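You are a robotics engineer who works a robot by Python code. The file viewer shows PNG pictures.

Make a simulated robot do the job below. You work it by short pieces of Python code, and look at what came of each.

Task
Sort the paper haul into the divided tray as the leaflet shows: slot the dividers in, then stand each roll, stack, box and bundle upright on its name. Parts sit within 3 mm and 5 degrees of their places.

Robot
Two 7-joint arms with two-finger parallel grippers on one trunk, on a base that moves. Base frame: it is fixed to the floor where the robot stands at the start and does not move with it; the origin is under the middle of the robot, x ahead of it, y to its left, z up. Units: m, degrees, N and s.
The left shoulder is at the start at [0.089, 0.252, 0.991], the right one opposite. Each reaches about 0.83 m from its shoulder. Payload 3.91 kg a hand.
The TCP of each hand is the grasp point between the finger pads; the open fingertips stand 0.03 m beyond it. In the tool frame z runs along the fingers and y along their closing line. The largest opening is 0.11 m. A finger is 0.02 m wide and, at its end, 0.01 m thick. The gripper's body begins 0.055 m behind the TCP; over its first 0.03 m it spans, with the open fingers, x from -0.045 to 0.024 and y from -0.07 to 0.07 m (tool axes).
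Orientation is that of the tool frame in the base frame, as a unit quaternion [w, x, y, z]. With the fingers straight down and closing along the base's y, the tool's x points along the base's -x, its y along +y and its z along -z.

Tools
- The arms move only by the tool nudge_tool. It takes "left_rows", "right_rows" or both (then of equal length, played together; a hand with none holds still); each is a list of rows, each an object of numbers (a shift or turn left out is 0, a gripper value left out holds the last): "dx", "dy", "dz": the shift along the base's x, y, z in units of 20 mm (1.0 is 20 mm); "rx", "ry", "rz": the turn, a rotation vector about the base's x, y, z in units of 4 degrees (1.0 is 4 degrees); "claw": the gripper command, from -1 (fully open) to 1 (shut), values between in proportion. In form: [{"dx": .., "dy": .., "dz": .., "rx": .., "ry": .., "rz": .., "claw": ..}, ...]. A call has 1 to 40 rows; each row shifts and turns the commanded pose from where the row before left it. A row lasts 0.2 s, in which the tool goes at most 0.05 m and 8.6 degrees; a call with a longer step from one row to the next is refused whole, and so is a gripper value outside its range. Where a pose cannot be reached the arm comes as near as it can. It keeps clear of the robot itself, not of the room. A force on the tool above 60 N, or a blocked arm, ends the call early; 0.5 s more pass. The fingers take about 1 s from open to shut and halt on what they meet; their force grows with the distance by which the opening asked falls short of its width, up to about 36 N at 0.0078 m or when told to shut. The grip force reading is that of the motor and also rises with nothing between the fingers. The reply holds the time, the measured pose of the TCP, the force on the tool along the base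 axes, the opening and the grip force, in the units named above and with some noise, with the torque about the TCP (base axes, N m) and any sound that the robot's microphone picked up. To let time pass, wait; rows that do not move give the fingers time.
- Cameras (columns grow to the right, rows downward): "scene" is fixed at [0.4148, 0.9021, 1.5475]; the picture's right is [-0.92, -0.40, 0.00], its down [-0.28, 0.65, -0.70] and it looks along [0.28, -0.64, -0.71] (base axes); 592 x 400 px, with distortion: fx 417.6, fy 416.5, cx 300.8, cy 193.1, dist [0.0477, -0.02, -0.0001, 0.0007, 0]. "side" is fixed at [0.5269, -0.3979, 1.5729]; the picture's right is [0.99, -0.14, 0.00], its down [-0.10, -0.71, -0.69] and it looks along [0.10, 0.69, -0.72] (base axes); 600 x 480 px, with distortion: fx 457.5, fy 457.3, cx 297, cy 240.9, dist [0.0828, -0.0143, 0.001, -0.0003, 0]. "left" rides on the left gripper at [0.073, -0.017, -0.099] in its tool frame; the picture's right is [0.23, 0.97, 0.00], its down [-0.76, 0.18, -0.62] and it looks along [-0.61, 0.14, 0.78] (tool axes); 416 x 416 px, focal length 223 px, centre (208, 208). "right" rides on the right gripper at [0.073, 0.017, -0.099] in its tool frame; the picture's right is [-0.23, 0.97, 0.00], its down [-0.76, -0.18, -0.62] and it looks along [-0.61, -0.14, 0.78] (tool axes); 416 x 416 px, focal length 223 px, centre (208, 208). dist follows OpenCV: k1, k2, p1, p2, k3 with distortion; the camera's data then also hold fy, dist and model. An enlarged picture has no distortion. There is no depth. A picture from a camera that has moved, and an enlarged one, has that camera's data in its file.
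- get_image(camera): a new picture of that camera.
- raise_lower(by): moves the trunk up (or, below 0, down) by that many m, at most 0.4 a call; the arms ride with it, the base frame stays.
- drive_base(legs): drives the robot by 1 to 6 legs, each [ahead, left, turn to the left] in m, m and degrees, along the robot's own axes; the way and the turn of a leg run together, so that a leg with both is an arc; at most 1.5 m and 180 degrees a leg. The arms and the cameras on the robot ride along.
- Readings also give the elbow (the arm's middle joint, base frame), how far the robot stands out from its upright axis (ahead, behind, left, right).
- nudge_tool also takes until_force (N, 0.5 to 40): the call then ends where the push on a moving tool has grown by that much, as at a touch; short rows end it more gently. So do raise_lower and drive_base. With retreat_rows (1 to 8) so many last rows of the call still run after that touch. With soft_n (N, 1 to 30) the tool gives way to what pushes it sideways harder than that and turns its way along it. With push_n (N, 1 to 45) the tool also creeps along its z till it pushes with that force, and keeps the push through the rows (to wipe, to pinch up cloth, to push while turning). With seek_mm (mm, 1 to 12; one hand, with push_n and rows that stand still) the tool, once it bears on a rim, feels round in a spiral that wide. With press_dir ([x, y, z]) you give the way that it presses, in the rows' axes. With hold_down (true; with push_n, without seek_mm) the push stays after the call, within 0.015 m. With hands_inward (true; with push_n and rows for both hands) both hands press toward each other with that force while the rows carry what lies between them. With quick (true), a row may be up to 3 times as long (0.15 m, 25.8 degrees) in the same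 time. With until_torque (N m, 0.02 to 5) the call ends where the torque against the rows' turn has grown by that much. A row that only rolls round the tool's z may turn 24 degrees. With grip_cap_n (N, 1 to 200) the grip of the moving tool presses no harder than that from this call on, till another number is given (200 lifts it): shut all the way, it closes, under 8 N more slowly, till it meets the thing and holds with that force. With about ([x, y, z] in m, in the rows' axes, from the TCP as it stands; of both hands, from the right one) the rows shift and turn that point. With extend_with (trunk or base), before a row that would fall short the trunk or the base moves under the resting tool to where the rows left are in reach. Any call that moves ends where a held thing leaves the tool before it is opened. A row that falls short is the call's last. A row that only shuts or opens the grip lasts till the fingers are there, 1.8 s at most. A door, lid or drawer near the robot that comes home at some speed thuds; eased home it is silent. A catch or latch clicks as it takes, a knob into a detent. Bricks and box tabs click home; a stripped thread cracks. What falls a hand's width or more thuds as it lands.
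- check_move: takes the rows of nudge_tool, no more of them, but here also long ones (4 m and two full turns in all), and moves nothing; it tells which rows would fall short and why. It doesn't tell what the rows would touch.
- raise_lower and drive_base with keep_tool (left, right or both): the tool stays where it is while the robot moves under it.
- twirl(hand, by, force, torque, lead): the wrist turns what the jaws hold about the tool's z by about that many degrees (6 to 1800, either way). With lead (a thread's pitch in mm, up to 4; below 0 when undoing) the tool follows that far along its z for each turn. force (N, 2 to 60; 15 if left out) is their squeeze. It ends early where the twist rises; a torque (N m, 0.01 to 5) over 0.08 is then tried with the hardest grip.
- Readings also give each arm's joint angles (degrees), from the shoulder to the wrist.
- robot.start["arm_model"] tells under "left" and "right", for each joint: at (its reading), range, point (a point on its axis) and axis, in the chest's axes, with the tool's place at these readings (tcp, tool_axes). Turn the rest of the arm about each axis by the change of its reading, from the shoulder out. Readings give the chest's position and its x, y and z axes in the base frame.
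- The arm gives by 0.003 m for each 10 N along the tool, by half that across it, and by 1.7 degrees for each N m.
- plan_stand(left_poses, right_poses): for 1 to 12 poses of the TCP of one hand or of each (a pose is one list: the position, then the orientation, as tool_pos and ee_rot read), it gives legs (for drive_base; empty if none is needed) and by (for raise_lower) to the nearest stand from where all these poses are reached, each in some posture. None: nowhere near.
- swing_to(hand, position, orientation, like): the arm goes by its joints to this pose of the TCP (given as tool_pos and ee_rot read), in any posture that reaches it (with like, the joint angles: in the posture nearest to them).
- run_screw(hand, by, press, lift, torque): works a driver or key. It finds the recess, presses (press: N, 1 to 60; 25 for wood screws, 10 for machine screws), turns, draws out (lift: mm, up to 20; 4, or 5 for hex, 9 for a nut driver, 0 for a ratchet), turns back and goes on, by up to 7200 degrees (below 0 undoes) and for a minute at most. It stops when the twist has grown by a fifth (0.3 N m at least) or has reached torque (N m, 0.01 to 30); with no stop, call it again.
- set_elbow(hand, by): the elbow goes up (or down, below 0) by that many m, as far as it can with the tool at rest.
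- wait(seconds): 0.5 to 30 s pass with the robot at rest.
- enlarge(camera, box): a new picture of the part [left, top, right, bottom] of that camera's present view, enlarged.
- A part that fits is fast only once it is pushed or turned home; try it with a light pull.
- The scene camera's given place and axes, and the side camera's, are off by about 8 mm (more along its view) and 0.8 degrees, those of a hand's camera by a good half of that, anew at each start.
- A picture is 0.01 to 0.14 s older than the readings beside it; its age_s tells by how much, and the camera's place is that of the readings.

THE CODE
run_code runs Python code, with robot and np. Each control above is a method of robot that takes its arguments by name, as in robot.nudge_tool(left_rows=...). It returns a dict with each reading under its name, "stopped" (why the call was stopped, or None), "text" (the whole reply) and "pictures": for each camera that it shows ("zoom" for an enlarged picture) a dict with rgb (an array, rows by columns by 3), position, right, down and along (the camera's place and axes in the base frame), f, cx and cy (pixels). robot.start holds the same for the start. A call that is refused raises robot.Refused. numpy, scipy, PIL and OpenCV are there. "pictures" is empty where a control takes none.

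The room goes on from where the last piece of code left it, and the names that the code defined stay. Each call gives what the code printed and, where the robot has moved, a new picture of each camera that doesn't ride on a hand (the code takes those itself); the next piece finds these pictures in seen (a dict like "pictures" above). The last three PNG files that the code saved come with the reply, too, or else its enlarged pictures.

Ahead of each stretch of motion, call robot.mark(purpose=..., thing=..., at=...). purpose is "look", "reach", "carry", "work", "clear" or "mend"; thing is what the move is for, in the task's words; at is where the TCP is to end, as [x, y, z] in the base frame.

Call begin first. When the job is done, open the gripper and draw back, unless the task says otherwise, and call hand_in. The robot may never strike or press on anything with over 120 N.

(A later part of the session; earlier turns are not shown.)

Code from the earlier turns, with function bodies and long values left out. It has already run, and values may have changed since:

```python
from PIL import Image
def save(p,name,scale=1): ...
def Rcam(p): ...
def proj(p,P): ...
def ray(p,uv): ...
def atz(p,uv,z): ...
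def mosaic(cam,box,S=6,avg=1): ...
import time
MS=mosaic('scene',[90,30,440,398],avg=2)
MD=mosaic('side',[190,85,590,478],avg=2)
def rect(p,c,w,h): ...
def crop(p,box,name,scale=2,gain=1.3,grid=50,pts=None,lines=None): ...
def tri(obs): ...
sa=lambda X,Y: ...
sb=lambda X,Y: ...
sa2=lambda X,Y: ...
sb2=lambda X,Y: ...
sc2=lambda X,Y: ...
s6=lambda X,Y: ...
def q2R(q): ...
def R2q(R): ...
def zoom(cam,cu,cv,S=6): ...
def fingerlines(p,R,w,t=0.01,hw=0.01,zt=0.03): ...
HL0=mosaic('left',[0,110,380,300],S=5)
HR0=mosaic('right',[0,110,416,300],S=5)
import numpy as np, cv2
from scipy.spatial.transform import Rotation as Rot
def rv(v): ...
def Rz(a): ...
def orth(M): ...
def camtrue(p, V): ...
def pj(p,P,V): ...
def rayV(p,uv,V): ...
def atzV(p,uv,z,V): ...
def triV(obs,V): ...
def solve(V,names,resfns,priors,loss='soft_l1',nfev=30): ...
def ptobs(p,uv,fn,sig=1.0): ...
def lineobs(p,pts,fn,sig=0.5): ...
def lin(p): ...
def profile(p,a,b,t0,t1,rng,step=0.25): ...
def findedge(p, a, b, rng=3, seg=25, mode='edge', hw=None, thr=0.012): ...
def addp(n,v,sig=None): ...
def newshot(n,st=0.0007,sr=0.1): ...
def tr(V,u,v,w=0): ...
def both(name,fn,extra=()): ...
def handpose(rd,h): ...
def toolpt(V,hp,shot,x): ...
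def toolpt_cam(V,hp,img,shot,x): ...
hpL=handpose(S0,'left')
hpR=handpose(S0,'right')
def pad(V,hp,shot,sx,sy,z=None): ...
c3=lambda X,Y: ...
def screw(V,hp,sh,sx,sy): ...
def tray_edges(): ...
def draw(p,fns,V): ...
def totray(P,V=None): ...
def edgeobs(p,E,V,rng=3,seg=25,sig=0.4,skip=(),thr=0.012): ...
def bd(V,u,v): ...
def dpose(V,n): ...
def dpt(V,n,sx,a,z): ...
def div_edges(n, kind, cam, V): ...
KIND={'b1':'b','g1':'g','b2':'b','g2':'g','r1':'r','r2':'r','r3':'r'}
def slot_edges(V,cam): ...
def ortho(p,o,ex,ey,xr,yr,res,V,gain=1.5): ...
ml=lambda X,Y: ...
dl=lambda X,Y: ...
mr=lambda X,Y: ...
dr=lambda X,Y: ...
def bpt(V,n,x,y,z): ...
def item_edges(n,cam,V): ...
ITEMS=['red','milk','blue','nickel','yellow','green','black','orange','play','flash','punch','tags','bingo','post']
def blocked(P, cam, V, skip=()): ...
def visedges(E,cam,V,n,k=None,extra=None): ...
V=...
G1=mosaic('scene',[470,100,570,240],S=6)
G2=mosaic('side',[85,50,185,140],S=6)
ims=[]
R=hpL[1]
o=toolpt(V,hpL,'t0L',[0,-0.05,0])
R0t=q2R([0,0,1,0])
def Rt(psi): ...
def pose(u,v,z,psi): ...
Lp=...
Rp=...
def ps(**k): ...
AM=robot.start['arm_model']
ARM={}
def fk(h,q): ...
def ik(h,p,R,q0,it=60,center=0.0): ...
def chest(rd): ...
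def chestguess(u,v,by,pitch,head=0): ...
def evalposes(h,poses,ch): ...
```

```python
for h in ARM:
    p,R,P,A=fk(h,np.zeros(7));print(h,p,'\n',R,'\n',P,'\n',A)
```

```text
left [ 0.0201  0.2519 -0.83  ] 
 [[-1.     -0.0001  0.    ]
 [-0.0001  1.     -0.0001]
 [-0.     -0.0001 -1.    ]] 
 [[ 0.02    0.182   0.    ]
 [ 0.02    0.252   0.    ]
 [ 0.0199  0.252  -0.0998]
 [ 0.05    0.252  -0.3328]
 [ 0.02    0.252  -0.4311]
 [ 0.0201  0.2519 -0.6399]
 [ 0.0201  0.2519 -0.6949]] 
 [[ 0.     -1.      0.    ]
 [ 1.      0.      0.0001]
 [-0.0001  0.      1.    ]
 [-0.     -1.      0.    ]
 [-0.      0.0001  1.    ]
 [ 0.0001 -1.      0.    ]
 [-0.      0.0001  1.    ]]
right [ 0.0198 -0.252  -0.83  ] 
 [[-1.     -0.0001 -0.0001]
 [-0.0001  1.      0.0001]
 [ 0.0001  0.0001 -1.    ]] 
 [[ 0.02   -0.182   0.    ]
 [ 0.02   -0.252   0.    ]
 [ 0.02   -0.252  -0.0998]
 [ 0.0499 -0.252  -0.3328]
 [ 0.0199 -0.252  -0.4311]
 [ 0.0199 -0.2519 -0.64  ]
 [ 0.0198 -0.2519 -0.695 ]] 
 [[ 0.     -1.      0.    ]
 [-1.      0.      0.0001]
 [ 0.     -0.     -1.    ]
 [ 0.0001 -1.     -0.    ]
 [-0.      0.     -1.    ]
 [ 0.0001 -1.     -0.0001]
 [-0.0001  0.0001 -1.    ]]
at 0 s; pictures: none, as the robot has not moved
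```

```python
import warnings; warnings.filterwarnings('ignore')
D0=np.diag([-1.,1,-1])
def Ry(a): return rv([0,np.radians(a),0])
def ikall(h,p,R,n=72):
    s=1 if h=='left' else -1;S=np.array([0.02,s*0.252,0]);W=p-0.19*R[:,2];d=W-S;L=np.linalg.norm(d)
    u=np.array([0.03,0,-0.3328]);f=np.array([-0.03,0,-0.3072]);a,b=np.linalg.norm(u),np.linalg.norm(f)
    c=(L*L-a*a-b*b)/(2*a*b)
    if abs(c)>1: return np.zeros((0,7)),np.zeros((0,3))
    q4=np.degrees(np.arccos(c)+np.arctan2(0.03,0.3328)+np.arctan2(0.03,0.3072))
    w0=u+Ry(-q4)@f
    ax=np.cross(w0,d);ang=np.arctan2(np.linalg.norm(ax),w0@d);Rb=Rot.from_rotvec(ax/np.linalg.norm(ax)*ang)
    Rs=Rot.from_rotvec(np.linspace(0,2*np.pi,n,endpoint=False)[:,None]*d/L)*Rb
    e=Rs.as_euler('YXZ',degrees=True);sh=np.stack([-e[:,0],s*e[:,1],s*e[:,2]],1)
    w=((Rs*Rot.from_matrix(Ry(-q4))).inv()*Rot.from_matrix(R@D0)).as_euler('ZYZ',degrees=True);wr=np.stack([s*w[:,0],-w[:,1],s*w[:,2]],1)
    wrap=lambda x:(x+180)%360-180
    el=S+Rs.apply(u);Q=[];E=[]
    for A in(sh,np.stack([wrap(sh[:,0]+180),wrap(180-sh[:,1]),wrap(sh[:,2]+180)],1)):
        for B in(wr,np.stack([wrap(wr[:,0]+180),-wr[:,1],wrap(wr[:,2]+180)],1)):
            Q.append(np.hstack([A,np.full((n,1),q4),B]));E.append(el)
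    return np.vstack(Q),np.vstack(E)
def margin(h,Q):
    lo,hi=ARM[h]['rng'].T;return np.minimum(Q-lo,hi-Q).min(-1)
SG={'left':1,'right':-1}
def best(h,p,ch,sg=None):
    c,Rc=ch;Q,E=ikall(h,(np.array(p[:3])-c)@Rc,Rc.T@q2R(p[3:]))
    if not len(Q): return -99,None,None
    m=margin(h,Q);m=np.where((Q[:,5]*(sg or SG[h])>0)&(Q[:,1]<100),m,-90);i=np.argmax(m);return m[i],Q[i],Rc@E[i]+c
def evalposes(h,poses,ch):
    for p in poses:
        m,q,e=best(h,p,ch);print(h,np.round(totray(p[:3])[:2],3),round(p[2],2),'m',round(m),None if q is None else np.round(q).astype(int),None if q is None else np.round(totray(e),2))
for ch in(chestguess(-0.33,-0.03,0.12,25),chestguess(-0.33,-0.03,0.2,15)):
    evalposes('left',Lp,ch);evalposes('right',Rp,ch);print()
```

```text
left [0.252 0.   ] 0.86 m 33 [112  10 -97  70 -91  82 -30] [0.07 0.25 0.25]
left [0.252 0.   ] 0.93 m 32 [ 124    9 -104   71  -78   81  -30] [0.07 0.25 0.31]
left [-0.048 -0.   ] 0.87 m 11 [  94   16  -85  133 -106  102   24] [0.05 0.29 0.16]
left [0.237 0.294] 0.88 m 30 [ 116   50  -99   88  -89   82 -142] [-0.02  0.46  0.27]
left [-0.103  0.297] 0.93 m -16 [ 23  53  19 160 -89 130 -27] [-0.24  0.49  0.08]
left [-0.103  0.297] 1.05 m -8 [ 66  75   4 152 -52 120 -12] [-0.18  0.54  0.22]
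left [-0.076  0.094] 0.88 m -6 [  74   29  -66  150 -109  120   18] [-0.02  0.36  0.08]
left [-0.02  -0.094] 0.88 m 24 [107   1 -92 114 -98  91 -67] [0.07 0.2  0.22]
left [ 0.09  -0.049] 1.05 m 29 [139  11 -94 100 -67  86  -3] [0.05 0.26 0.4 ]
right [ 0.252 -0.29 ] 0.86 m 38 [ 117   40 -104   85   93  -77  134] [ 0.01 -0.48  0.27]
right [-0.02   0.063] 0.86 m 20 [103  -3 -92 108  78 -92 111] [ 0.07 -0.23  0.2 ]
right [-0.077 -0.031] 0.88 m 11 [ 159  -11 -125  133  105  -32 -149] [-0.01 -0.19  0.48]
right [-0.02  -0.342] 0.87 m -1 [ 144   77 -135  145   80  -75  157] [-0.16 -0.6   0.3 ]
right [0.09  0.075] 1.07 m 10 [ 160   -9 -115   83  141  -72  162] [-0.02 -0.2   0.49]
right [0.03  0.078] 0.89 m 5 [ 118   -5  -99   99   92  -81 -167] [ 0.07 -0.22  0.28]

left [0.252 0.   ] 0.86 m 28 [  90    5  -91   56 -101   79  -38] [0.05 0.22 0.27]
left [0.252 0.   ] 0.93 m 30 [ 99   7 -95  62 -93  82 -35] [0.05 0.23 0.32]
left [-0.048 -0.   ] 0.87 m 19 [  78   19  -94  125 -118   95   16] [0.01 0.3  0.2 ]
left [0.237 0.294] 0.88 m 26 [  98   44 -102   78  -91   72 -146] [-0.02  0.43  0.32]
left [-0.103  0.297] 0.93 m -10 [  -2   45   10  154 -122  122  -47] [-0.32  0.46  0.12]
left [-0.103  0.297] 1.05 m -12 [ 27  62  12 156 -78 125 -20] [-0.22  0.52  0.21]
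left [-0.076  0.094] 0.88 m 3 [  54   35  -72  141 -128  111    2] [-0.09  0.39  0.13]
left [-0.02  -0.094] 0.88 m 26 [  88    3  -99  107 -109   87  -73] [0.04 0.21 0.25]
left [ 0.09  -0.049] 1.05 m 33 [ 120   10 -100  100  -76   81   -3] [0.04 0.25 0.44]
right [ 0.252 -0.29 ] 0.86 m 43 [  97   35 -103   73   88  -71  129] [ 0.01 -0.45  0.3 ]
right [-0.02   0.063] 0.86 m 21 [ 80  -2 -95 101  65 -91 103] [ 0.02 -0.24  0.21]
right [-0.077 -0.031] 0.88 m 18 [ 120   -4 -126  126   80  -51 -142] [ 0.05 -0.23  0.42]
right [-0.02  -0.342] 0.87 m 8 [ 120   68 -139  136   67  -62  160] [-0.14 -0.58  0.37]
right [0.09  0.075] 1.07 m 10 [ 143  -12 -122   84  137  -62  162] [-0.01 -0.19  0.54]
right [0.03  0.078] 0.89 m 2 [ 106   -8 -111   92   90  -69 -170] [ 0.05 -0.21  0.34]
at 0 s; pictures: none, as the robot has not moved
```

```python
zb=V['zb'];zf=zb+0.006
GOAL={'red':(-0.0765,0.0944),'milk':(-0.0765,0.03125),'blue':(-0.0765,-0.03125),'nickel':(-0.0765,-0.0944),
'green':(-0.0195,0.0944),'yellow':(-0.0195,0.03125),'black':(-0.0195,-0.03125),'orange':(-0.0195,-0.0944),
'play':(0.0305,0.0775),'flash':(0.0305,-0.046),'punch':(0.060,0.0295),'tags':(0.060,-0.095),'bingo':(0.0901,0.0755),'post':(0.0901,-0.049)}
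def uv(n): return totray(V[n][:3])[:2]
JOB=[('left','b1',(0.144,0),90,(-0.048,0),90,0.043,0.06),('left','g2',(0.252,0),90,(0.075,0),90,0.043,0.06),
('right','r3',(0.252,-0.236),-90,(-0.0745,0.0625),0,0.043,0.09),('right','r1',(0.172,-0.291),-90,(-0.0195,-0.0625),0,0.043,0.13),
('left','milk',uv('milk'),90,GOAL['milk'],90,0.07,0.07),('left','red',uv('red'),90,GOAL['red'],90,0.062,0.07),
('right','nickel',uv('nickel'),90,GOAL['nickel'],90,0.06,0.11),('right','blue',uv('blue'),90,GOAL['blue'],90,0.07,0.07),
('left','yellow',uv('yellow'),0,GOAL['yellow'],0,0.064,0.07),('left','green',uv('green'),33,GOAL['green'],0,0.064,0.07),
('left','orange',uv('orange'),-12.7,GOAL['orange'],0,0.064,0.07),('left','black',uv('black'),12.7,GOAL['black'],0,0.064,0.07),
('left','flash',uv('flash'),165.5,GOAL['flash'],90,0.072,0.08),('right','play',uv('play'),9,GOAL['play'],90,0.072,0.08),
('right','tags',uv('tags'),72,GOAL['tags'],90,0.115,0.09),('right','punch',uv('punch'),0,GOAL['punch'],90,0.094,0.13),
('left','post',uv('post'),90,GOAL['post'],90,0.115,0.125),('right','bingo',uv('bingo'),142.6,GOAL['bingo'],90,0.13,0.125)]
def jobposes():
    out=[]
    for h,n,a,pa,b,pb,z,lift in JOB:
        for w,(q,ps_,zz) in enumerate(((a,pa,zb+z),(a,pa,zb+z+lift),(b,pb,zf+z+lift),(b,pb,zf+z))): out.append((h,n,w,pose(q[0],q[1],zz,ps_)))
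    return out
JP=jobposes()
def dists(ch):
    c,Rc=ch;D=[]
    for h,n,w,p in JP:
        S=c+Rc@np.array([0.02,SG[h]*0.252,0]);D.append(np.linalg.norm(np.array(p[:3])+[0,0,0.19]-S))
    return np.array(D)
for by,pitch in((0.1,36),(0.1,22),(0.15,30),(0.15,16),(0.2,22),(0.2,9),(0.26,0),(0.26,15)):
    res=[]
    for u in np.arange(-0.48,-0.27,0.02):
        for v in np.arange(-0.16,0.12,0.02):
            for hd in(-10,0,10):
                D=dists(chestguess(u,v,by,pitch,hd));res.append((min(D.min()-0.268,0.635-D.max()),u,v,hd,JP[D.argmin()][1],JP[D.argmax()][1]))
    res.sort(reverse=True);print(by,pitch,[tuple(np.round(x,3) if not isinstance(x,str) else x for x in r) for r in res[:2]])
```

```text
0.1 36 [(np.float64(0.009), np.float64(-0.44), np.float64(-0.08), np.int64(0), 'post', 'g2'), (np.float64(0.0), np.float64(-0.44), np.float64(-0.06), np.int64(0), 'post', 'g2')]
0.1 22 [(np.float64(0.003), np.float64(-0.42), np.float64(-0.08), np.int64(0), 'post', 'g2'), (np.float64(-0.002), np.float64(-0.42), np.float64(-0.06), np.int64(0), 'post', 'g2')]
0.15 30 [(np.float64(0.0), np.float64(-0.42), np.float64(-0.1), np.int64(0), 'red', 'g2'), (np.float64(0.0), np.float64(-0.42), np.float64(-0.08), np.int64(0), 'post', 'g2')]
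0.15 16 [(np.float64(0.007), np.float64(-0.4), np.float64(-0.1), np.int64(0), 'red', 'g2'), (np.float64(0.005), np.float64(-0.4), np.float64(-0.08), np.int64(0), 'post', 'g2')]
0.2 22 [(np.float64(0.001), np.float64(-0.4), np.float64(-0.1), np.int64(0), 'red', 'g2'), (np.float64(-0.002), np.float64(-0.4), np.float64(-0.08), np.int64(0), 'post', 'g2')]
0.2 9 [(np.float64(0.005), np.float64(-0.38), np.float64(-0.12), np.int64(0), 'red', 'r3'), (np.float64(0.004), np.float64(-0.38), np.float64(-0.1), np.int64(0), 'red', 'g2')]
0.26 0 [(np.float64(0.006), np.float64(-0.34), np.float64(-0.12), np.int64(0), 'post', 'r3'), (np.float64(0.0), np.float64(-0.34), np.float64(-0.14), np.int64(0), 'red', 'bingo')]
0.26 15 [(np.float64(0.003), np.float64(-0.38), np.float64(-0.12), np.int64(0), 'post', 'r3'), (np.float64(-0.001), np.float64(-0.38), np.float64(-0.1), np.int64(0), 'post', 'g2')]
at 0 s; pictures: none, as the robot has not moved
```

```python
LOG=[]
def show(r,hands=('left','right')):
    global RD
    RD=r;LOG.append({k:v for k,v in r.items() if k!='pictures'})
    print('t',r['t'],'stopped',r['stopped'])
    for h in hands:
        R=q2R(r[h+'_ee_rot']);e=Rot.from_matrix(Rz(V['Tyaw']).T@R@R0t.T).as_euler('ZXY',degrees=True)
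        print(h,'uvh',np.round(totray(r[h+'_tool_pos'])*1000,1),'ypr',np.round(e,2),'F',r[h+'_wrist_force'],'T',r[h+'_torque'],'w',r[h+'_width'],'g',r[h+'_grasp_force'],'q',np.round(r[h+'_joint angles']).astype(int),'el',np.round(totray(r[h+'_elbow']),2))
    known=('t','left_','right_','trunk','robot x','stands','chest')
    ex=[l for l in r['text'].split('\n') if not l.startswith(known[1:]) and not l.startswith('t:')]
    if ex: print(ex)
robot.mark(purpose='reach',thing='brown divider',at=[0.32,0.38,1.24])
r=robot.raise_lower(by=0.15);print(r['text']);show(r)
```

```text
t: 2.4
left_tool_pos: [0.3219, 0.3824, 1.2357]
left_ee_rot: [0.0, 0.001, 1.0, -0.001]
left_wrist_force: [-0.1, 0.3, 0.7]
left_torque: [0.02, 0.01, -0.02]
left_width: 0.1099
left_grasp_force: 0.2
left_joint angles: [27.7, 117.2, 36.9, 111.7, -48.2, 109.7, -141.6]
left_elbow: [0.0862, 0.5374, 1.3039]
right_tool_pos: [0.3612, 0.0606, 1.205]
right_ee_rot: [0.001, 0.0, 1.0, 0.0]
right_wrist_force: [-0.4, -0.9, 0.0]
right_torque: [0.0, -0.02, -0.01]
right_width: 0.11
right_grasp_force: 0.1
right_joint angles: [135.8, -1.8, -63.6, 87.8, 109.8, -115.1, 98.5]
right_elbow: [0.3765, -0.2144, 1.2532]
trunk travel left (down, up): [-0.4, 0.114]
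robot x, y, heading: [-0.0023, 0.0001, 0.2]
stands out: [0.444, 0.291, 0.619, 0.315]
chest position: [0.0458, -0.0, 1.1448]
chest axes: [[0.8915, -0.0001, -0.453], [0.0, 1.0, -0.0001], [0.453, 0.0001, 0.8915]]
t 2.4 stopped None
left uvh [-246.5  153.8  389.5] ypr [-5.03 -0.11 -0.  ] F [-0.1, 0.3, 0.7] T [0.02, 0.01, -0.02] w 0.1099 g 0.2 q [  28  117   37  112  -48  110 -142] el [-0.47  0.33  0.46]
right uvh [-234.9 -170.2  358.8] ypr [-4.92  0.   -0.11] F [-0.4, -0.9, 0.0] T [0.0, -0.02, -0.01] w 0.11 g 0.1 q [ 136   -2  -64   88  110 -115   98] el [-0.24 -0.45  0.41]
at 2 s; pictures: scene, side
```

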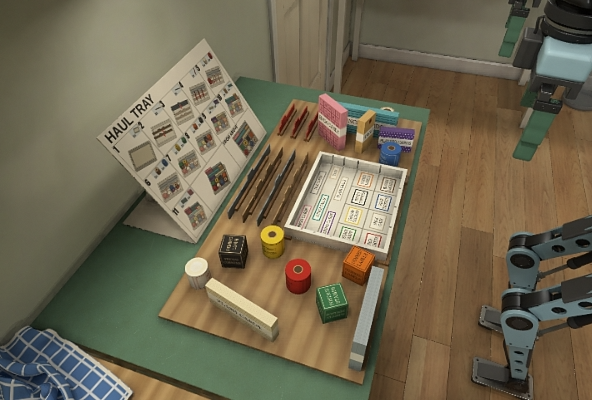

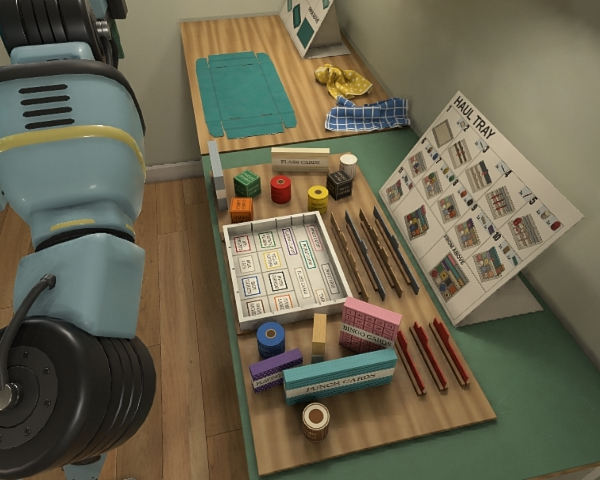

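```python
S1=RD
C1=[zoom('scene',533,130),zoom('scene',515,30)]
def chestat(u,v,head=0):
    b=tr(V,u,v);Rb=Rz(V['Tyaw']+head)
    return np.array([b[0],b[1],1.1448])+Rb@np.array([0.048,0,0]),Rb@Ry(26.94)
names=[j[1] for j in JOB]
for u,v in((-0.38,-0.06),(-0.39,-0.08),(-0.40,-0.09),(-0.42,-0.06),(-0.43,-0.05)):
    D=dists(chestat(u,v)).reshape(-1,4)
    print(u,v,' '.join(f'{n}:{d.min():.3f}/{d.max():.3f}' for n,d in zip(names,D) if d.min()<0.30 or d.max()>0.59))
```

```text
-0.38 -0.06 g2:0.435/0.605 milk:0.287/0.564 red:0.257/0.369 nickel:0.298/0.329 blue:0.284/0.372 green:0.292/0.317 orange:0.252/0.416 play:0.259/0.523 post:0.237/0.484
-0.39 -0.08 g2:0.435/0.608 r3:0.467/0.591 milk:0.285/0.578 red:0.260/0.381 orange:0.261/0.410 play:0.275/0.545 post:0.255/0.483 bingo:0.444/0.595
-0.4 -0.09 g2:0.441/0.615 r3:0.481/0.603 milk:0.289/0.590 red:0.266/0.393 orange:0.272/0.411 play:0.287/0.559 post:0.268/0.487 bingo:0.457/0.609
-0.42 -0.06 g2:0.471/0.642 r3:0.467/0.618 milk:0.321/0.603 red:0.294/0.408 orange:0.292/0.445 play:0.298/0.550 post:0.273/0.518 bingo:0.469/0.603
-0.43 -0.05 g2:0.484/0.655 r3:0.466/0.626 milk:0.335/0.611 post:0.278/0.531 bingo:0.477/0.604
at 2 s; pictures: 199_zoom.png, 200_zoom.png
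```

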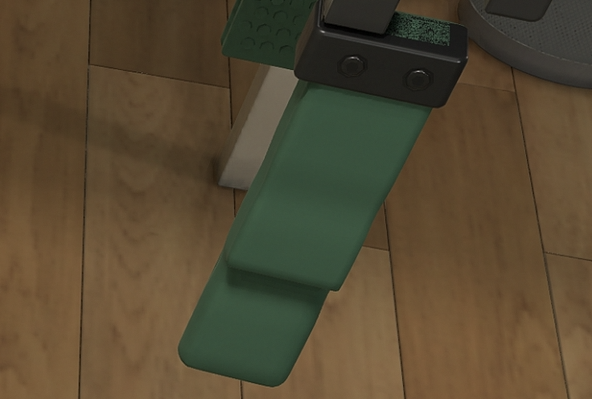

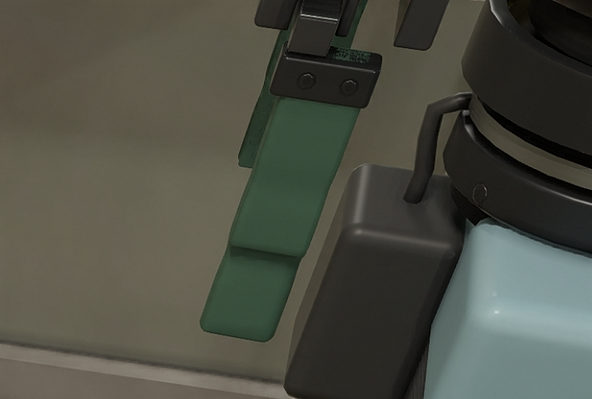

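```python
def Rp6(w): return Rz(w[3])@rv([np.radians(w[4]),0,0])@rv([0,np.radians(w[5]),0])@R0t
def to6(p,R,near=0):
    e=Rot.from_matrix(R@R0t.T).as_euler('ZXY',degrees=True);e[0]=near+(e[0]-near+180)%360-180
    return np.r_[p,e]
def W6(u,v,z,psi,a=0,b=0):
    P=tr(V,u,v);return np.array([P[0],P[1],z,psi+V['Tyaw'],a,b])
def clawv(w): return float(np.clip(1-2*w/0.11,-1,1))
def curve(wps,rad):
    wps=[np.array(w,float) for w in wps];pts=[wps[0]]
    if np.isscalar(rad): rad=[rad]*(len(wps)-2)
    def seg(a,b): return list(a+np.linspace(0,1,40)[1:,None]*(b-a))
    for i in range(1,len(wps)-1):
        a,b,c=wps[i-1],wps[i],wps[i+1];r=rad[i-1];r=(r,r) if np.isscalar(r) else r
        la,lc=np.linalg.norm((b-a)[:3])+1e-9,np.linalg.norm((c-b)[:3])+1e-9
        p0=b+(a-b)*min(r[0]/la,1 if i==1 else 0.5);p2=b+(c-b)*min(r[1]/lc,1 if i==len(wps)-2 else 0.5)
        pts+=seg(pts[-1],p0);t=np.linspace(0,1,40)[1:,None];pts+=list((1-t)**2*p0+2*t*(1-t)*b+t*t*p2)
    pts+=seg(pts[-1],wps[-1]);return np.array(pts)
def timed(pts,vmax=0.042,acc=0.016,n=None,dec=None):
    d=np.diff(pts,axis=0);ds=np.maximum(np.linalg.norm(d[:,:3],axis=1),np.linalg.norm(d[:,3:],axis=1)*0.042/7.8)+1e-12
    s=np.r_[0,np.cumsum(ds)];S=s[-1];g=np.linspace(0,S,400);gm=(g[1:]+g[:-1])/2
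    v=np.minimum(vmax,np.minimum(np.sqrt(2*acc*gm),np.sqrt(2*(dec or acc*0.7)*(S-gm))));T=np.r_[0,np.cumsum(np.diff(g)/v)]
    N=n or max(1,int(np.ceil(T[-1])));sk=np.interp(np.linspace(0,T[-1],N+1),T,g)
    return np.stack([np.interp(sk,s,pts[:,j]) for j in range(6)],1)
def torows(K,claw=None):
    rows=[]
    for i in range(len(K)-1):
        d=(K[i+1,:3]-K[i,:3])/0.02;r=np.degrees(Rot.from_matrix(Rp6(K[i+1])@Rp6(K[i]).T).as_rotvec())/4
        row=dict(zip(('dx','dy','dz','rx','ry','rz'),map(float,np.r_[d,r])))
        if claw is not None:
            w0,w1,f0,f1=claw;t=np.clip(((i+1)/(len(K)-1)-f0)/(f1-f0),0,1)
            if t>0: row['claw']=clawv(w0+t*(w1-w0))
        rows.append(row)
    return rows
CMD={}
def sync(h,r,near=None): CMD[h]=to6(np.array(r[h+'_tool_pos']),q2R(r[h+'_ee_rot']),CMD[h][3] if h in CMD else 0)
sync('left',S1);sync('right',S1)
STA=(-0.385,0.05)
def virt(w,st,rd=S1):
    b=tr(V,*st);x,y,hd=rd['robot x, y, heading'];dy=hd-V['Tyaw']
    p=Rz(dy)@(w[:3]-np.array([b[0],b[1],0]))+[x,y,0];return np.r_[p,w[3]+dy,w[4:]]
def chk(h,wps,st=None,nmax=40):
    wps=[CMD[h]]+[virt(w,st) if st else w for w in wps]
    K=timed(curve(wps,0.02));
    if len(K)>nmax+1: K=timed(curve(wps,0.02),n=nmax)
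    r=robot.check_move(**{h+'_rows':torows(K)});print(h,len(K)-1,r['text']);return r
r=chk('right',[W6(0.144,0,zb+0.10,90),W6(0.144,0,zb+0.043,90),W6(0.144,0,zb+0.10,90),W6(-0.048,0,zb+0.10,90),W6(-0.048,0,zb+0.049,90),W6(-0.048,0,zb+0.10,90),W6(0.252,0,zb+0.10,90),W6(0.252,0,zb+0.043,90)],STA)
print(r.keys())
r=chk('right',[W6(0.252,0,zb+0.10,90),W6(0.252,-0.236,zb+0.19,-90),W6(0.252,-0.236,zb+0.043,-90),W6(0.252,-0.236,zb+0.19,-90),W6(-0.0745,0.0625,zb+0.12,0),W6(-0.0745,0.0625,zb+0.049,0),W6(-0.0745,-0.0625,zb+0.049,0)],STA)
r=chk('left',[W6(-0.10,0.66,1.02,30)],STA)
```

```text
right 31 every row is in reach
dict_keys(['stopped', 'text', 'every row is in reach', 'pictures'])
right 40 every row is in reach
left 11 every row is in reach
at 2 s; pictures: scene, side
```

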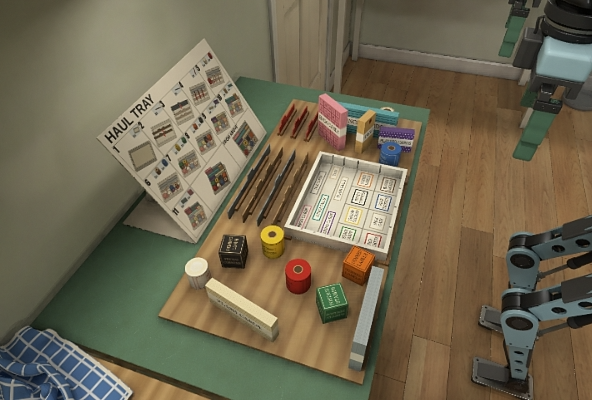

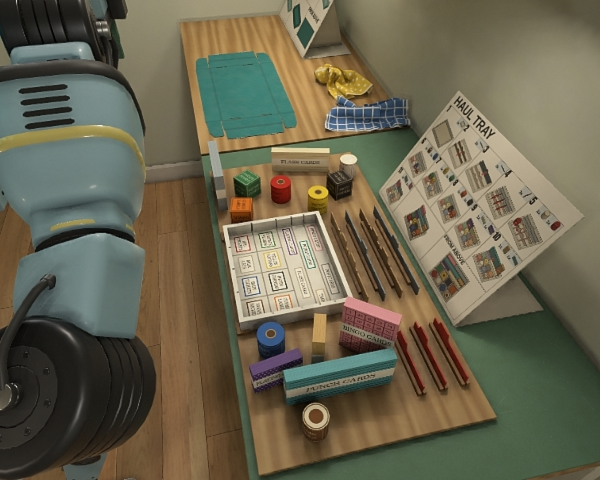

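```python
def legto(st,rd):
    b=tr(V,*st);x,y,hd=rd['robot x, y, heading'];t=V['Tyaw']-hd
    d=Rz(-(hd+t/2))@np.array([b[0]-x,b[1]-y,0]);return [float(d[0]),float(d[1]),float(t)]
leg=legto(STA,S1);print(leg)
robot.mark(purpose='reach',thing='brown divider',at=[0.55,0.36,1.205])
r=robot.drive_base(legs=[leg]);show(r);print(totray([*r['robot x, y, heading'][:2],0]))
```

```text
[0.20685304235575025, 0.2580361384719861, 4.715705203539737]
t 5.8 stopped None
left uvh [-58.5 427.6 390.5] ypr [ 0.01 -0.   -0.11] F [-0.7, -0.5, -0.4] T [0.01, 0.02, -0.01] w 0.1099 g 0.0 q [  28  117   37  112  -48  110 -142] el [-0.29  0.59  0.46]
right uvh [-19.2 106.7 359.8] ypr [-0.1  -0.01 -0.23] F [-0.5, 0.0, 0.3] T [0.02, 0.0, -0.04] w 0.11 g 0.1 q [ 136   -2  -64   88  110 -115   99] el [-0.01 -0.17  0.41]
[-0.3814  0.049  -0.8462]
at 6 s; pictures: scene, side
```

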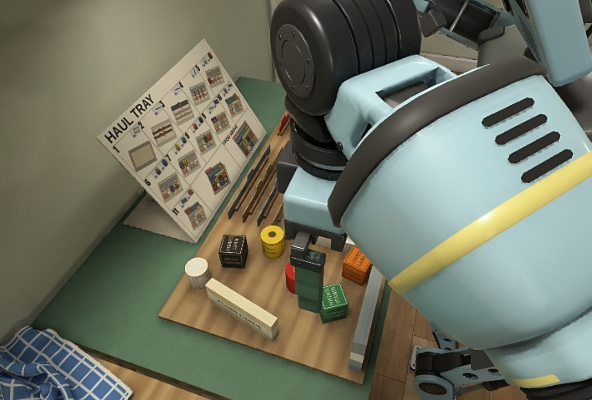

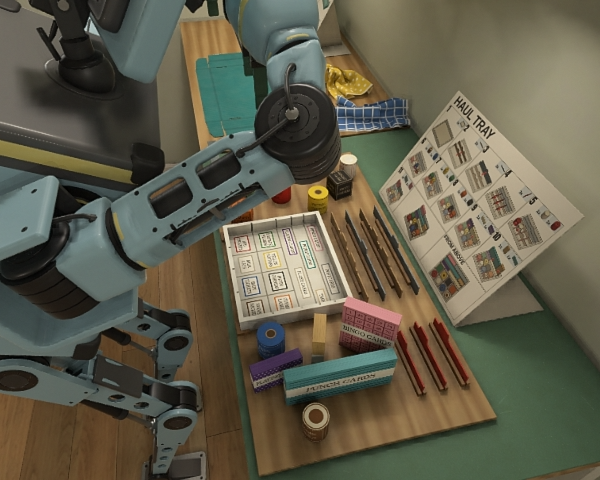

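```python
S2=RD
lib2='''
def seg_list(L,step):
    out=[]
    for a,b,kind,n1,n2,hw in L:
        a=np.array(a,float);b=np.array(b,float);m=max(1,int(round(np.linalg.norm(b-a)/step)))
        for i in range(m): out.append((a+(b-a)*i/m,a+(b-a)*(i+1)/m,kind,np.array(n1,float),np.array(n2,float),hw))
    return out
X_,Y_,Z_=np.eye(3)
def tray_segs():
    L=[];I=(0.104,0.125);O=(0.113,0.134);F=-0.028
    def e(a,b): L.append((a,b,'edge',Z_,Z_,0))
    def bnd(a,b,hw): L.append((a,b,'band',Z_,Z_,hw))
    for s in(1,-1):
        e((s*O[0],-0.13,0),(s*O[0],0.13,0));e((-0.109,s*O[1],0),(0.109,s*O[1],0))
        for a,b in((-0.1,-0.052),(-0.044,0.005),(0.013,0.041),(0.049,0.071),(0.079,0.1)): e((a,s*I[1],0),(b,s*I[1],0))
    e((I[0],-0.12,0),(I[0],0.12,0))
    for a,b in((-0.12,-0.066),(-0.059,-0.004),(0.004,0.059),(0.066,0.12)): e((-I[0],a,0),(-I[0],b,0))
    for u in(-0.048,0.009,0.045,0.075):
        for a,b in((-0.12,-0.066),(-0.059,-0.004),(0.004,0.059),(0.066,0.12)): bnd((u,a,F),(u,b,F),0.00125)
    for v in(-0.0625,0,0.0625):
        for a,b in((-0.1,-0.052),(-0.044,0.005)): bnd((a,v,F),(b,v,F),0.00125)
    for n,(u,v) in GOAL.items():
        hu,hv=(0.015,0.023) if u<0 else (0.008,0.022 if n=='tags' else 0.041)
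        for s in(1,-1):
            bnd((u+s*hu,v-hv+0.003,F),(u+s*hu,v+hv-0.003,F),0.001);bnd((u-hu+0.003,v+s*hv,F),(u+hu-0.003,v+s*hv,F),0.001)
    return seg_list(L,0.016)
def div_segs(kind):
    L=[];t=0.00125;H=0.028;HT=0.040;Ln=0.0625 if kind=='r' else 0.129
    tops={'g':[(-0.126,-0.021),(0.021,0.126)],'b':[(-0.126,-0.068),(-0.058,-0.051),(-0.011,-0.005),(0.005,0.011),(0.051,0.058),(0.068,0.126)],'r':[(-0.06,0.009),(0.049,0.061)]}[kind]
    tabs={'g':[0],'b':[-0.03125,0.03125],'r':[0.029]}[kind]
    bots={'g':[(-0.125,0.125)],'b':[(-0.125,0.125)],'r':[(-0.05,-0.002),(0.007,0.058)]}[kind]
    for s in(1,-1):
        N=s*X_
        for a,b in tops: L.append(((s*t,a,H),(s*t,b,H),'edge',N,Z_,0))
        for c in tabs:
            L.append(((s*t,c-0.012,HT),(s*t,c+0.012,HT),'edge',N,Z_,0))
            for e in(1,-1): L.append(((s*t,c+e*0.0147,HT-0.002),(s*t,c+e*0.0173,H+0.002),'edge',N,(0,e*0.95,0.316),0))
        for a,b in bots: L.append(((s*t,a,0),(s*t,b,0),'edge',N,N,0))
        for e in(1,-1): L.append(((s*t,e*Ln,0.005),(s*t,e*Ln,0.026),'edge',N,e*Y_,0))
    for e in(1,-1):
        L.append(((-0.0006,e*Ln,H),(0.0006,e*Ln,H),'edge',Z_,e*Y_,0))
        for c in tabs: L.append(((-0.0006,c+e*0.014,HT),(0.0006,c+e*0.014,HT),'edge',Z_,(0,e*0.95,0.316),0))
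    if kind=='r':
        for c in(0.0025,-0.0545):
            for s in(1,-1):
                for e in(1,-1): L.append(((s*t,c+e*0.00175,0.005),(s*t,c+e*0.00175,0.013),'edge',s*X_,s*X_,0))
    return seg_list(L,0.012)
def item_segs(n,c):
    D=DIMS[n];L=[];x,y,h=D[0]/2,D[1]/2,D[2]
    if KIND[n]=='box':
        m=0.003;r=0.0004 if n in('green','black','orange') else 0
        x-=r;y-=r;h-=r
        for s in(1,-1):
            L.append(((s*x,-y+m,h),(s*x,y-m,h),'edge',s*X_,Z_,0));L.append(((-x+m,s*y,h),(x-m,s*y,h),'edge',s*Y_,Z_,0))
            L.append(((s*x,-y+m,r),(s*x,y-m,r),'edge',s*X_,s*X_,0));L.append(((-x+m,s*y,r),(x-m,s*y,r),'edge',s*Y_,s*Y_,0))
            for t in(1,-1): L.append(((s*x,t*y,m),(s*x,t*y,h-m),'edge',s*X_,t*Y_,0))
    else:
        a0=np.arctan2(c[1],c[0]);hh=np.arccos(min(1,x/np.hypot(c[0],c[1])))
        for i in range(28):
            a=a0+i*np.pi/14;d=0.05;r=x/np.cos(d)*(1-d*d/6);N=(np.cos(a),np.sin(a),0)
            p0=(r*np.cos(a-d),r*np.sin(a-d));p1=(r*np.cos(a+d),r*np.sin(a+d))
            L.append(((*p0,h),(*p1,h),'edge',N,Z_,0));L.append(((*p0,0),(*p1,0),'edge',N,N,0))
        for s in(1,-1):
            a=a0+s*hh;N=(np.cos(a0),np.sin(a0),0);L.append(((x*np.cos(a),x*np.sin(a),0.003),(x*np.cos(a),x*np.sin(a),h-0.003),'edge',N,N,0))
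    return seg_list(L,0.012)
def opose(V,n):
    if n=='tray': return V['T'],Rz(V['Tyaw'])
    return dpose(V,n)
def obj_boxes(V,n):
    o,R=opose(V,n);B=[]
    if n=='tray':
        for s in(1,-1): B+=[((s*0.1085,0,-0.017),(0.0045,0.134,0.017)),((0,s*0.1295,-0.017),(0.113,0.0045,0.017))]
    elif KIND[n] in('b','g','r'):
        k=KIND[n];B=[((0,0,0.014),(0.00125,0.0625 if k=='r' else 0.129,0.014))]+[((0,c,0.034),(0.00125,0.016,0.006)) for c in {'g':[0],'b':[-0.03125,0.03125],'r':[0.029]}[k]]
    elif KIND[n]=='box': D=DIMS[n];B=[((0,0,D[2]/2),np.array(D)/2)]
    else:
        D=DIMS[n];return [(n,o+R@[0,0,D[2]/2],R@Rz(a),np.array([D[0]/2*0.985,D[0]/2*0.26,D[2]/2])) for a in range(0,180,30)]
    return [(n,o+R@np.array(c),R,np.array(h,float)) for c,h in B]
def rack_boxes(V):
    B=[];R=Rz(V['Tyaw'])
    for u,v,l in[(u,0,0.104) for u in(0.144,0.18,0.216,0.252)]+[(u,-0.265,0.066) for u in(0.172,0.212,0.252)]:
        for s in(1,-1): B.append(('rack',V['T']+R@[u+s*0.0052,v,-0.030],R,np.array([0.0036,l,0.0042])))
    return B
def grip_boxes(p,R,w,name='grip'):
    B=[((0,0,-0.085),(0.0235,0.054,0.030)),((-0.034,0,-0.094),(0.012,0.02,0.019)),((0,0,-0.14),(0.032,0.032,0.03))]
    for s in(1,-1): B+=[((0,s*(w/2+0.0058),0.0145),(0.0105,0.0052,0.015)),((0,s*(w/2+0.008),-0.022),(0.0105,0.0075,0.022)),((0,s*(w/2+0.009),-0.054),(0.0125,0.009,0.011))]
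    return [(name,p+R@np.array(c),R,np.array(h,float)) for c,h in B]
def arm_boxes(rd,h):
    p=np.array(rd[h+'_tool_pos']);R=q2R(rd[h+'_ee_rot']);c,Rc=chest(rd);S=c+Rc@[0.02,SG[h]*0.252,0];E=np.array(rd[h+'_elbow']);Wr=p-0.19*R[:,2];B=[]
    for a,b,r in((S,E,0.06),(E,Wr,0.05)):
        d=b-a;L=np.linalg.norm(d);z=d/L;x=np.cross(z,Z_+1e-3);x/=np.linalg.norm(x);B.append(('arm',(a+b)/2,np.stack([x,np.cross(z,x),z],1),np.array([r,r,L/2+0.045])))
    return B
def hit(P,oc,boxes,grow,skip=None):
    d=oc-P;out=np.zeros(len(P),bool)
    for n,c,R,h in boxes:
        g=grow if n!=skip else -0.0003
        q=(P-c)@R;dd=d@R;dd=np.where(np.abs(dd)<1e-12,1e-12,dd);t1=(-(h+g)-q)/dd;t2=((h+g)-q)/dd
        tn=np.minimum(t1,t2).max(1);tf=np.maximum(t1,t2).min(1)
        if n!=skip:
            ins=(np.abs(q)<h+g).all(1);hh=h-0.0002;u1=(-hh-q)/dd;u2=(hh-q)/dd
            tn=np.where(ins,np.minimum(u1,u2).max(1),tn);tf=np.where(ins,np.maximum(u1,u2).min(1),tf)
        out|=(tn<tf)&(tf>0)&(tn<1)
    return out
class Grp:
    def __init__(s,p,n,A,B,pts,sig): s.p,s.n,s.A,s.B,s.pts,s.sig=p,n,A,B,pts,sig
    def __call__(s,V):
        o,R=opose(V,s.n);q=pj(s.p,np.vstack([s.A,s.B])@R.T+o,V);a,b=q[:len(s.A)],q[len(s.A):];d=b-a;d/=np.linalg.norm(d,axis=1)[:,None]
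        return ((s.pts[:,1]-a[:,1])*d[:,0]-(s.pts[:,0]-a[:,0])*d[:,1])/s.sig
def visible_segs(p,n,V,boxes,grow=0.0015):
    o,R=opose(V,n);oc=camtrue(p,V)[1];c=(oc-o)@R
    S=SEGS['tray'] if n=='tray' else SEGS[KIND[n]] if KIND[n] in('b','g','r') else item_segs(n,c)
    A=np.array([s[0] for s in S]);B=np.array([s[1] for s in S]);v=c-(A+B)/2;v/=np.linalg.norm(v,axis=1)[:,None]
    f1=(v*np.array([s[3] for s in S])).sum(1);f2=(v*np.array([s[4] for s in S])).sum(1)
    ok=(f1>0.02)|(f2>0.02)
    if n!='tray' and KIND[n]=='cyl': boxes=[b for b in boxes if b[0]!=n]
    Aw,Bw=A@R.T+o,B@R.T+o;Rc=camtrue(p,V)[0]
    ok&=((Aw-oc)@Rc[2]>0.03)
    a,b=pj(p,Aw,V),pj(p,Bw,V);H,W=p['rgb'].shape[:2]
    for q in(a,b): ok&=(q[:,0]>12)&(q[:,1]>12)&(q[:,0]<W-12)&(q[:,1]<H-12)
    for P in(Aw,Bw,(Aw+Bw)/2): ok&=~hit(P,oc,boxes,grow,n)
    return [(S[i],a[i],b[i],Aw[i],Bw[i]) for i in np.nonzero(ok)[0]]
def measure(p,n,V,boxes,rng,sig=0.5,grow=0.0015,thr=0.012):
    A=[];B=[];pts=[]
    for s,a,b,Aw,Bw in visible_segs(p,n,V,boxes,grow):
        h=None
        if np.linalg.norm(b-a)<1.5: continue
        if s[2]=='band':
            nn=np.cross(Bw-Aw,Z_);nn/=np.linalg.norm(nn);m=(Aw+Bw)/2;e=pj(p,m+nn*s[5],V)-pj(p,m,V);dd=(b-a)/np.linalg.norm(b-a);h=abs(e[0]*dd[1]-e[1]*dd[0])
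        q=findedge(p,a,b,rng,1e4,s[2],h,thr)
        if len(q): A.append(s[0]);B.append(s[1]);pts.append(q[0])
    return Grp(p,n,np.array(A),np.array(B),np.array(pts),sig) if A else None
'''
open('lib2.py','w').write(lib2);exec(lib2)
DIMS={'red':(.05,.05,.051),'milk':(.044,.044,.048),'blue':(.05,.05,.051),'nickel':(.042,.042,.046),'yellow':(.048,.048,.054),'green':(.048,.048,.052),'black':(.048,.048,.052),'orange':(.048,.048,.052),
'play':(.02,.089,.063),'flash':(.02,.152,.062),'punch':(.021,.187,.083),'tags':(.021,.056,.105),'bingo':(.022,.096,.125),'post':(.022,.148,.105)}
DIVS=['b1','b2','g1','g2','r1','r2','r3']
SEGS={'tray':tray_segs(),'b':div_segs('b'),'g':div_segs('g'),'r':div_segs('r')}
def scene_boxes(V,rd=None,toolposes=None):
    B=rack_boxes(V)
    for n in['tray']+DIVS+ITEMS: B+=obj_boxes(V,n)
    if rd is not None:
        for h in('left','right'):
            p,R,w=handpose(rd,h)
            if toolposes and h in toolposes: p,R=toolposes[h]
            B+=grip_boxes(p,R,w)+arm_boxes(rd,h)
    return B
# refit everything on the table against the two first mosaics
t0=time.time();B0=scene_boxes(V)
G0=[g for p in(MS,MD) for n in['tray']+DIVS+ITEMS for g in[measure(p,n,V,B0,2.0)] if g]
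for g in G0:
    if g.n in('tray','b1','r2','red','green','post'): r=g(V)*g.sig;print(g.p['cam'],g.n,len(r),np.round(np.median(np.abs(r)),2),np.round(np.percentile(np.abs(r),90),2))
print(time.time()-t0)
NS=[0];SHOTS=[]
def handshot(h,S=3,box=(0,0,416,290)):
    p=mosaic(h,list(box),S=S);p['cam']=h;NS[0]+=1;p['shot']=f'h{NS[0]}';newshot(p['shot'],0.004,1.0);p['rd']={k:v for k,v in RD.items() if k!='pictures'};p['cmd']=CMD[h].copy();return p
sync('left',S2);sync('right',S2)
H2R=handshot('right',4);H2L=handshot('left',4)
def overlay(p,objs,V,boxes,name,box=None,scale=1,gain=1.0):
    L=[[a,b] for n in objs for s,a,b,_,_ in visible_segs(p,n,V,boxes)]
    return crop(p,box or[0,0,p['rgb'].shape[1],p['rgb'].shape[0]],name,scale,gain=gain,grid=100,lines=L)
B2=scene_boxes(V,S2);ALL=['tray']+DIVS+ITEMS
overlay(H2R,ALL,V,B2,'a.png');overlay(H2L,ALL,V,B2,'b.png');
```

```text
scene tray 284 0.17 0.65
scene b1 46 0.2 0.38
scene r2 26 0.12 0.23
scene red 49 0.23 0.78
scene post 43 0.23 0.65
side tray 284 0.12 0.39
side b1 48 0.13 0.25
side r2 27 0.14 0.39
side red 48 0.17 0.76
side post 43 0.24 1.19
1.569284439086914
at 6 s; pictures: a.png, b.png
```

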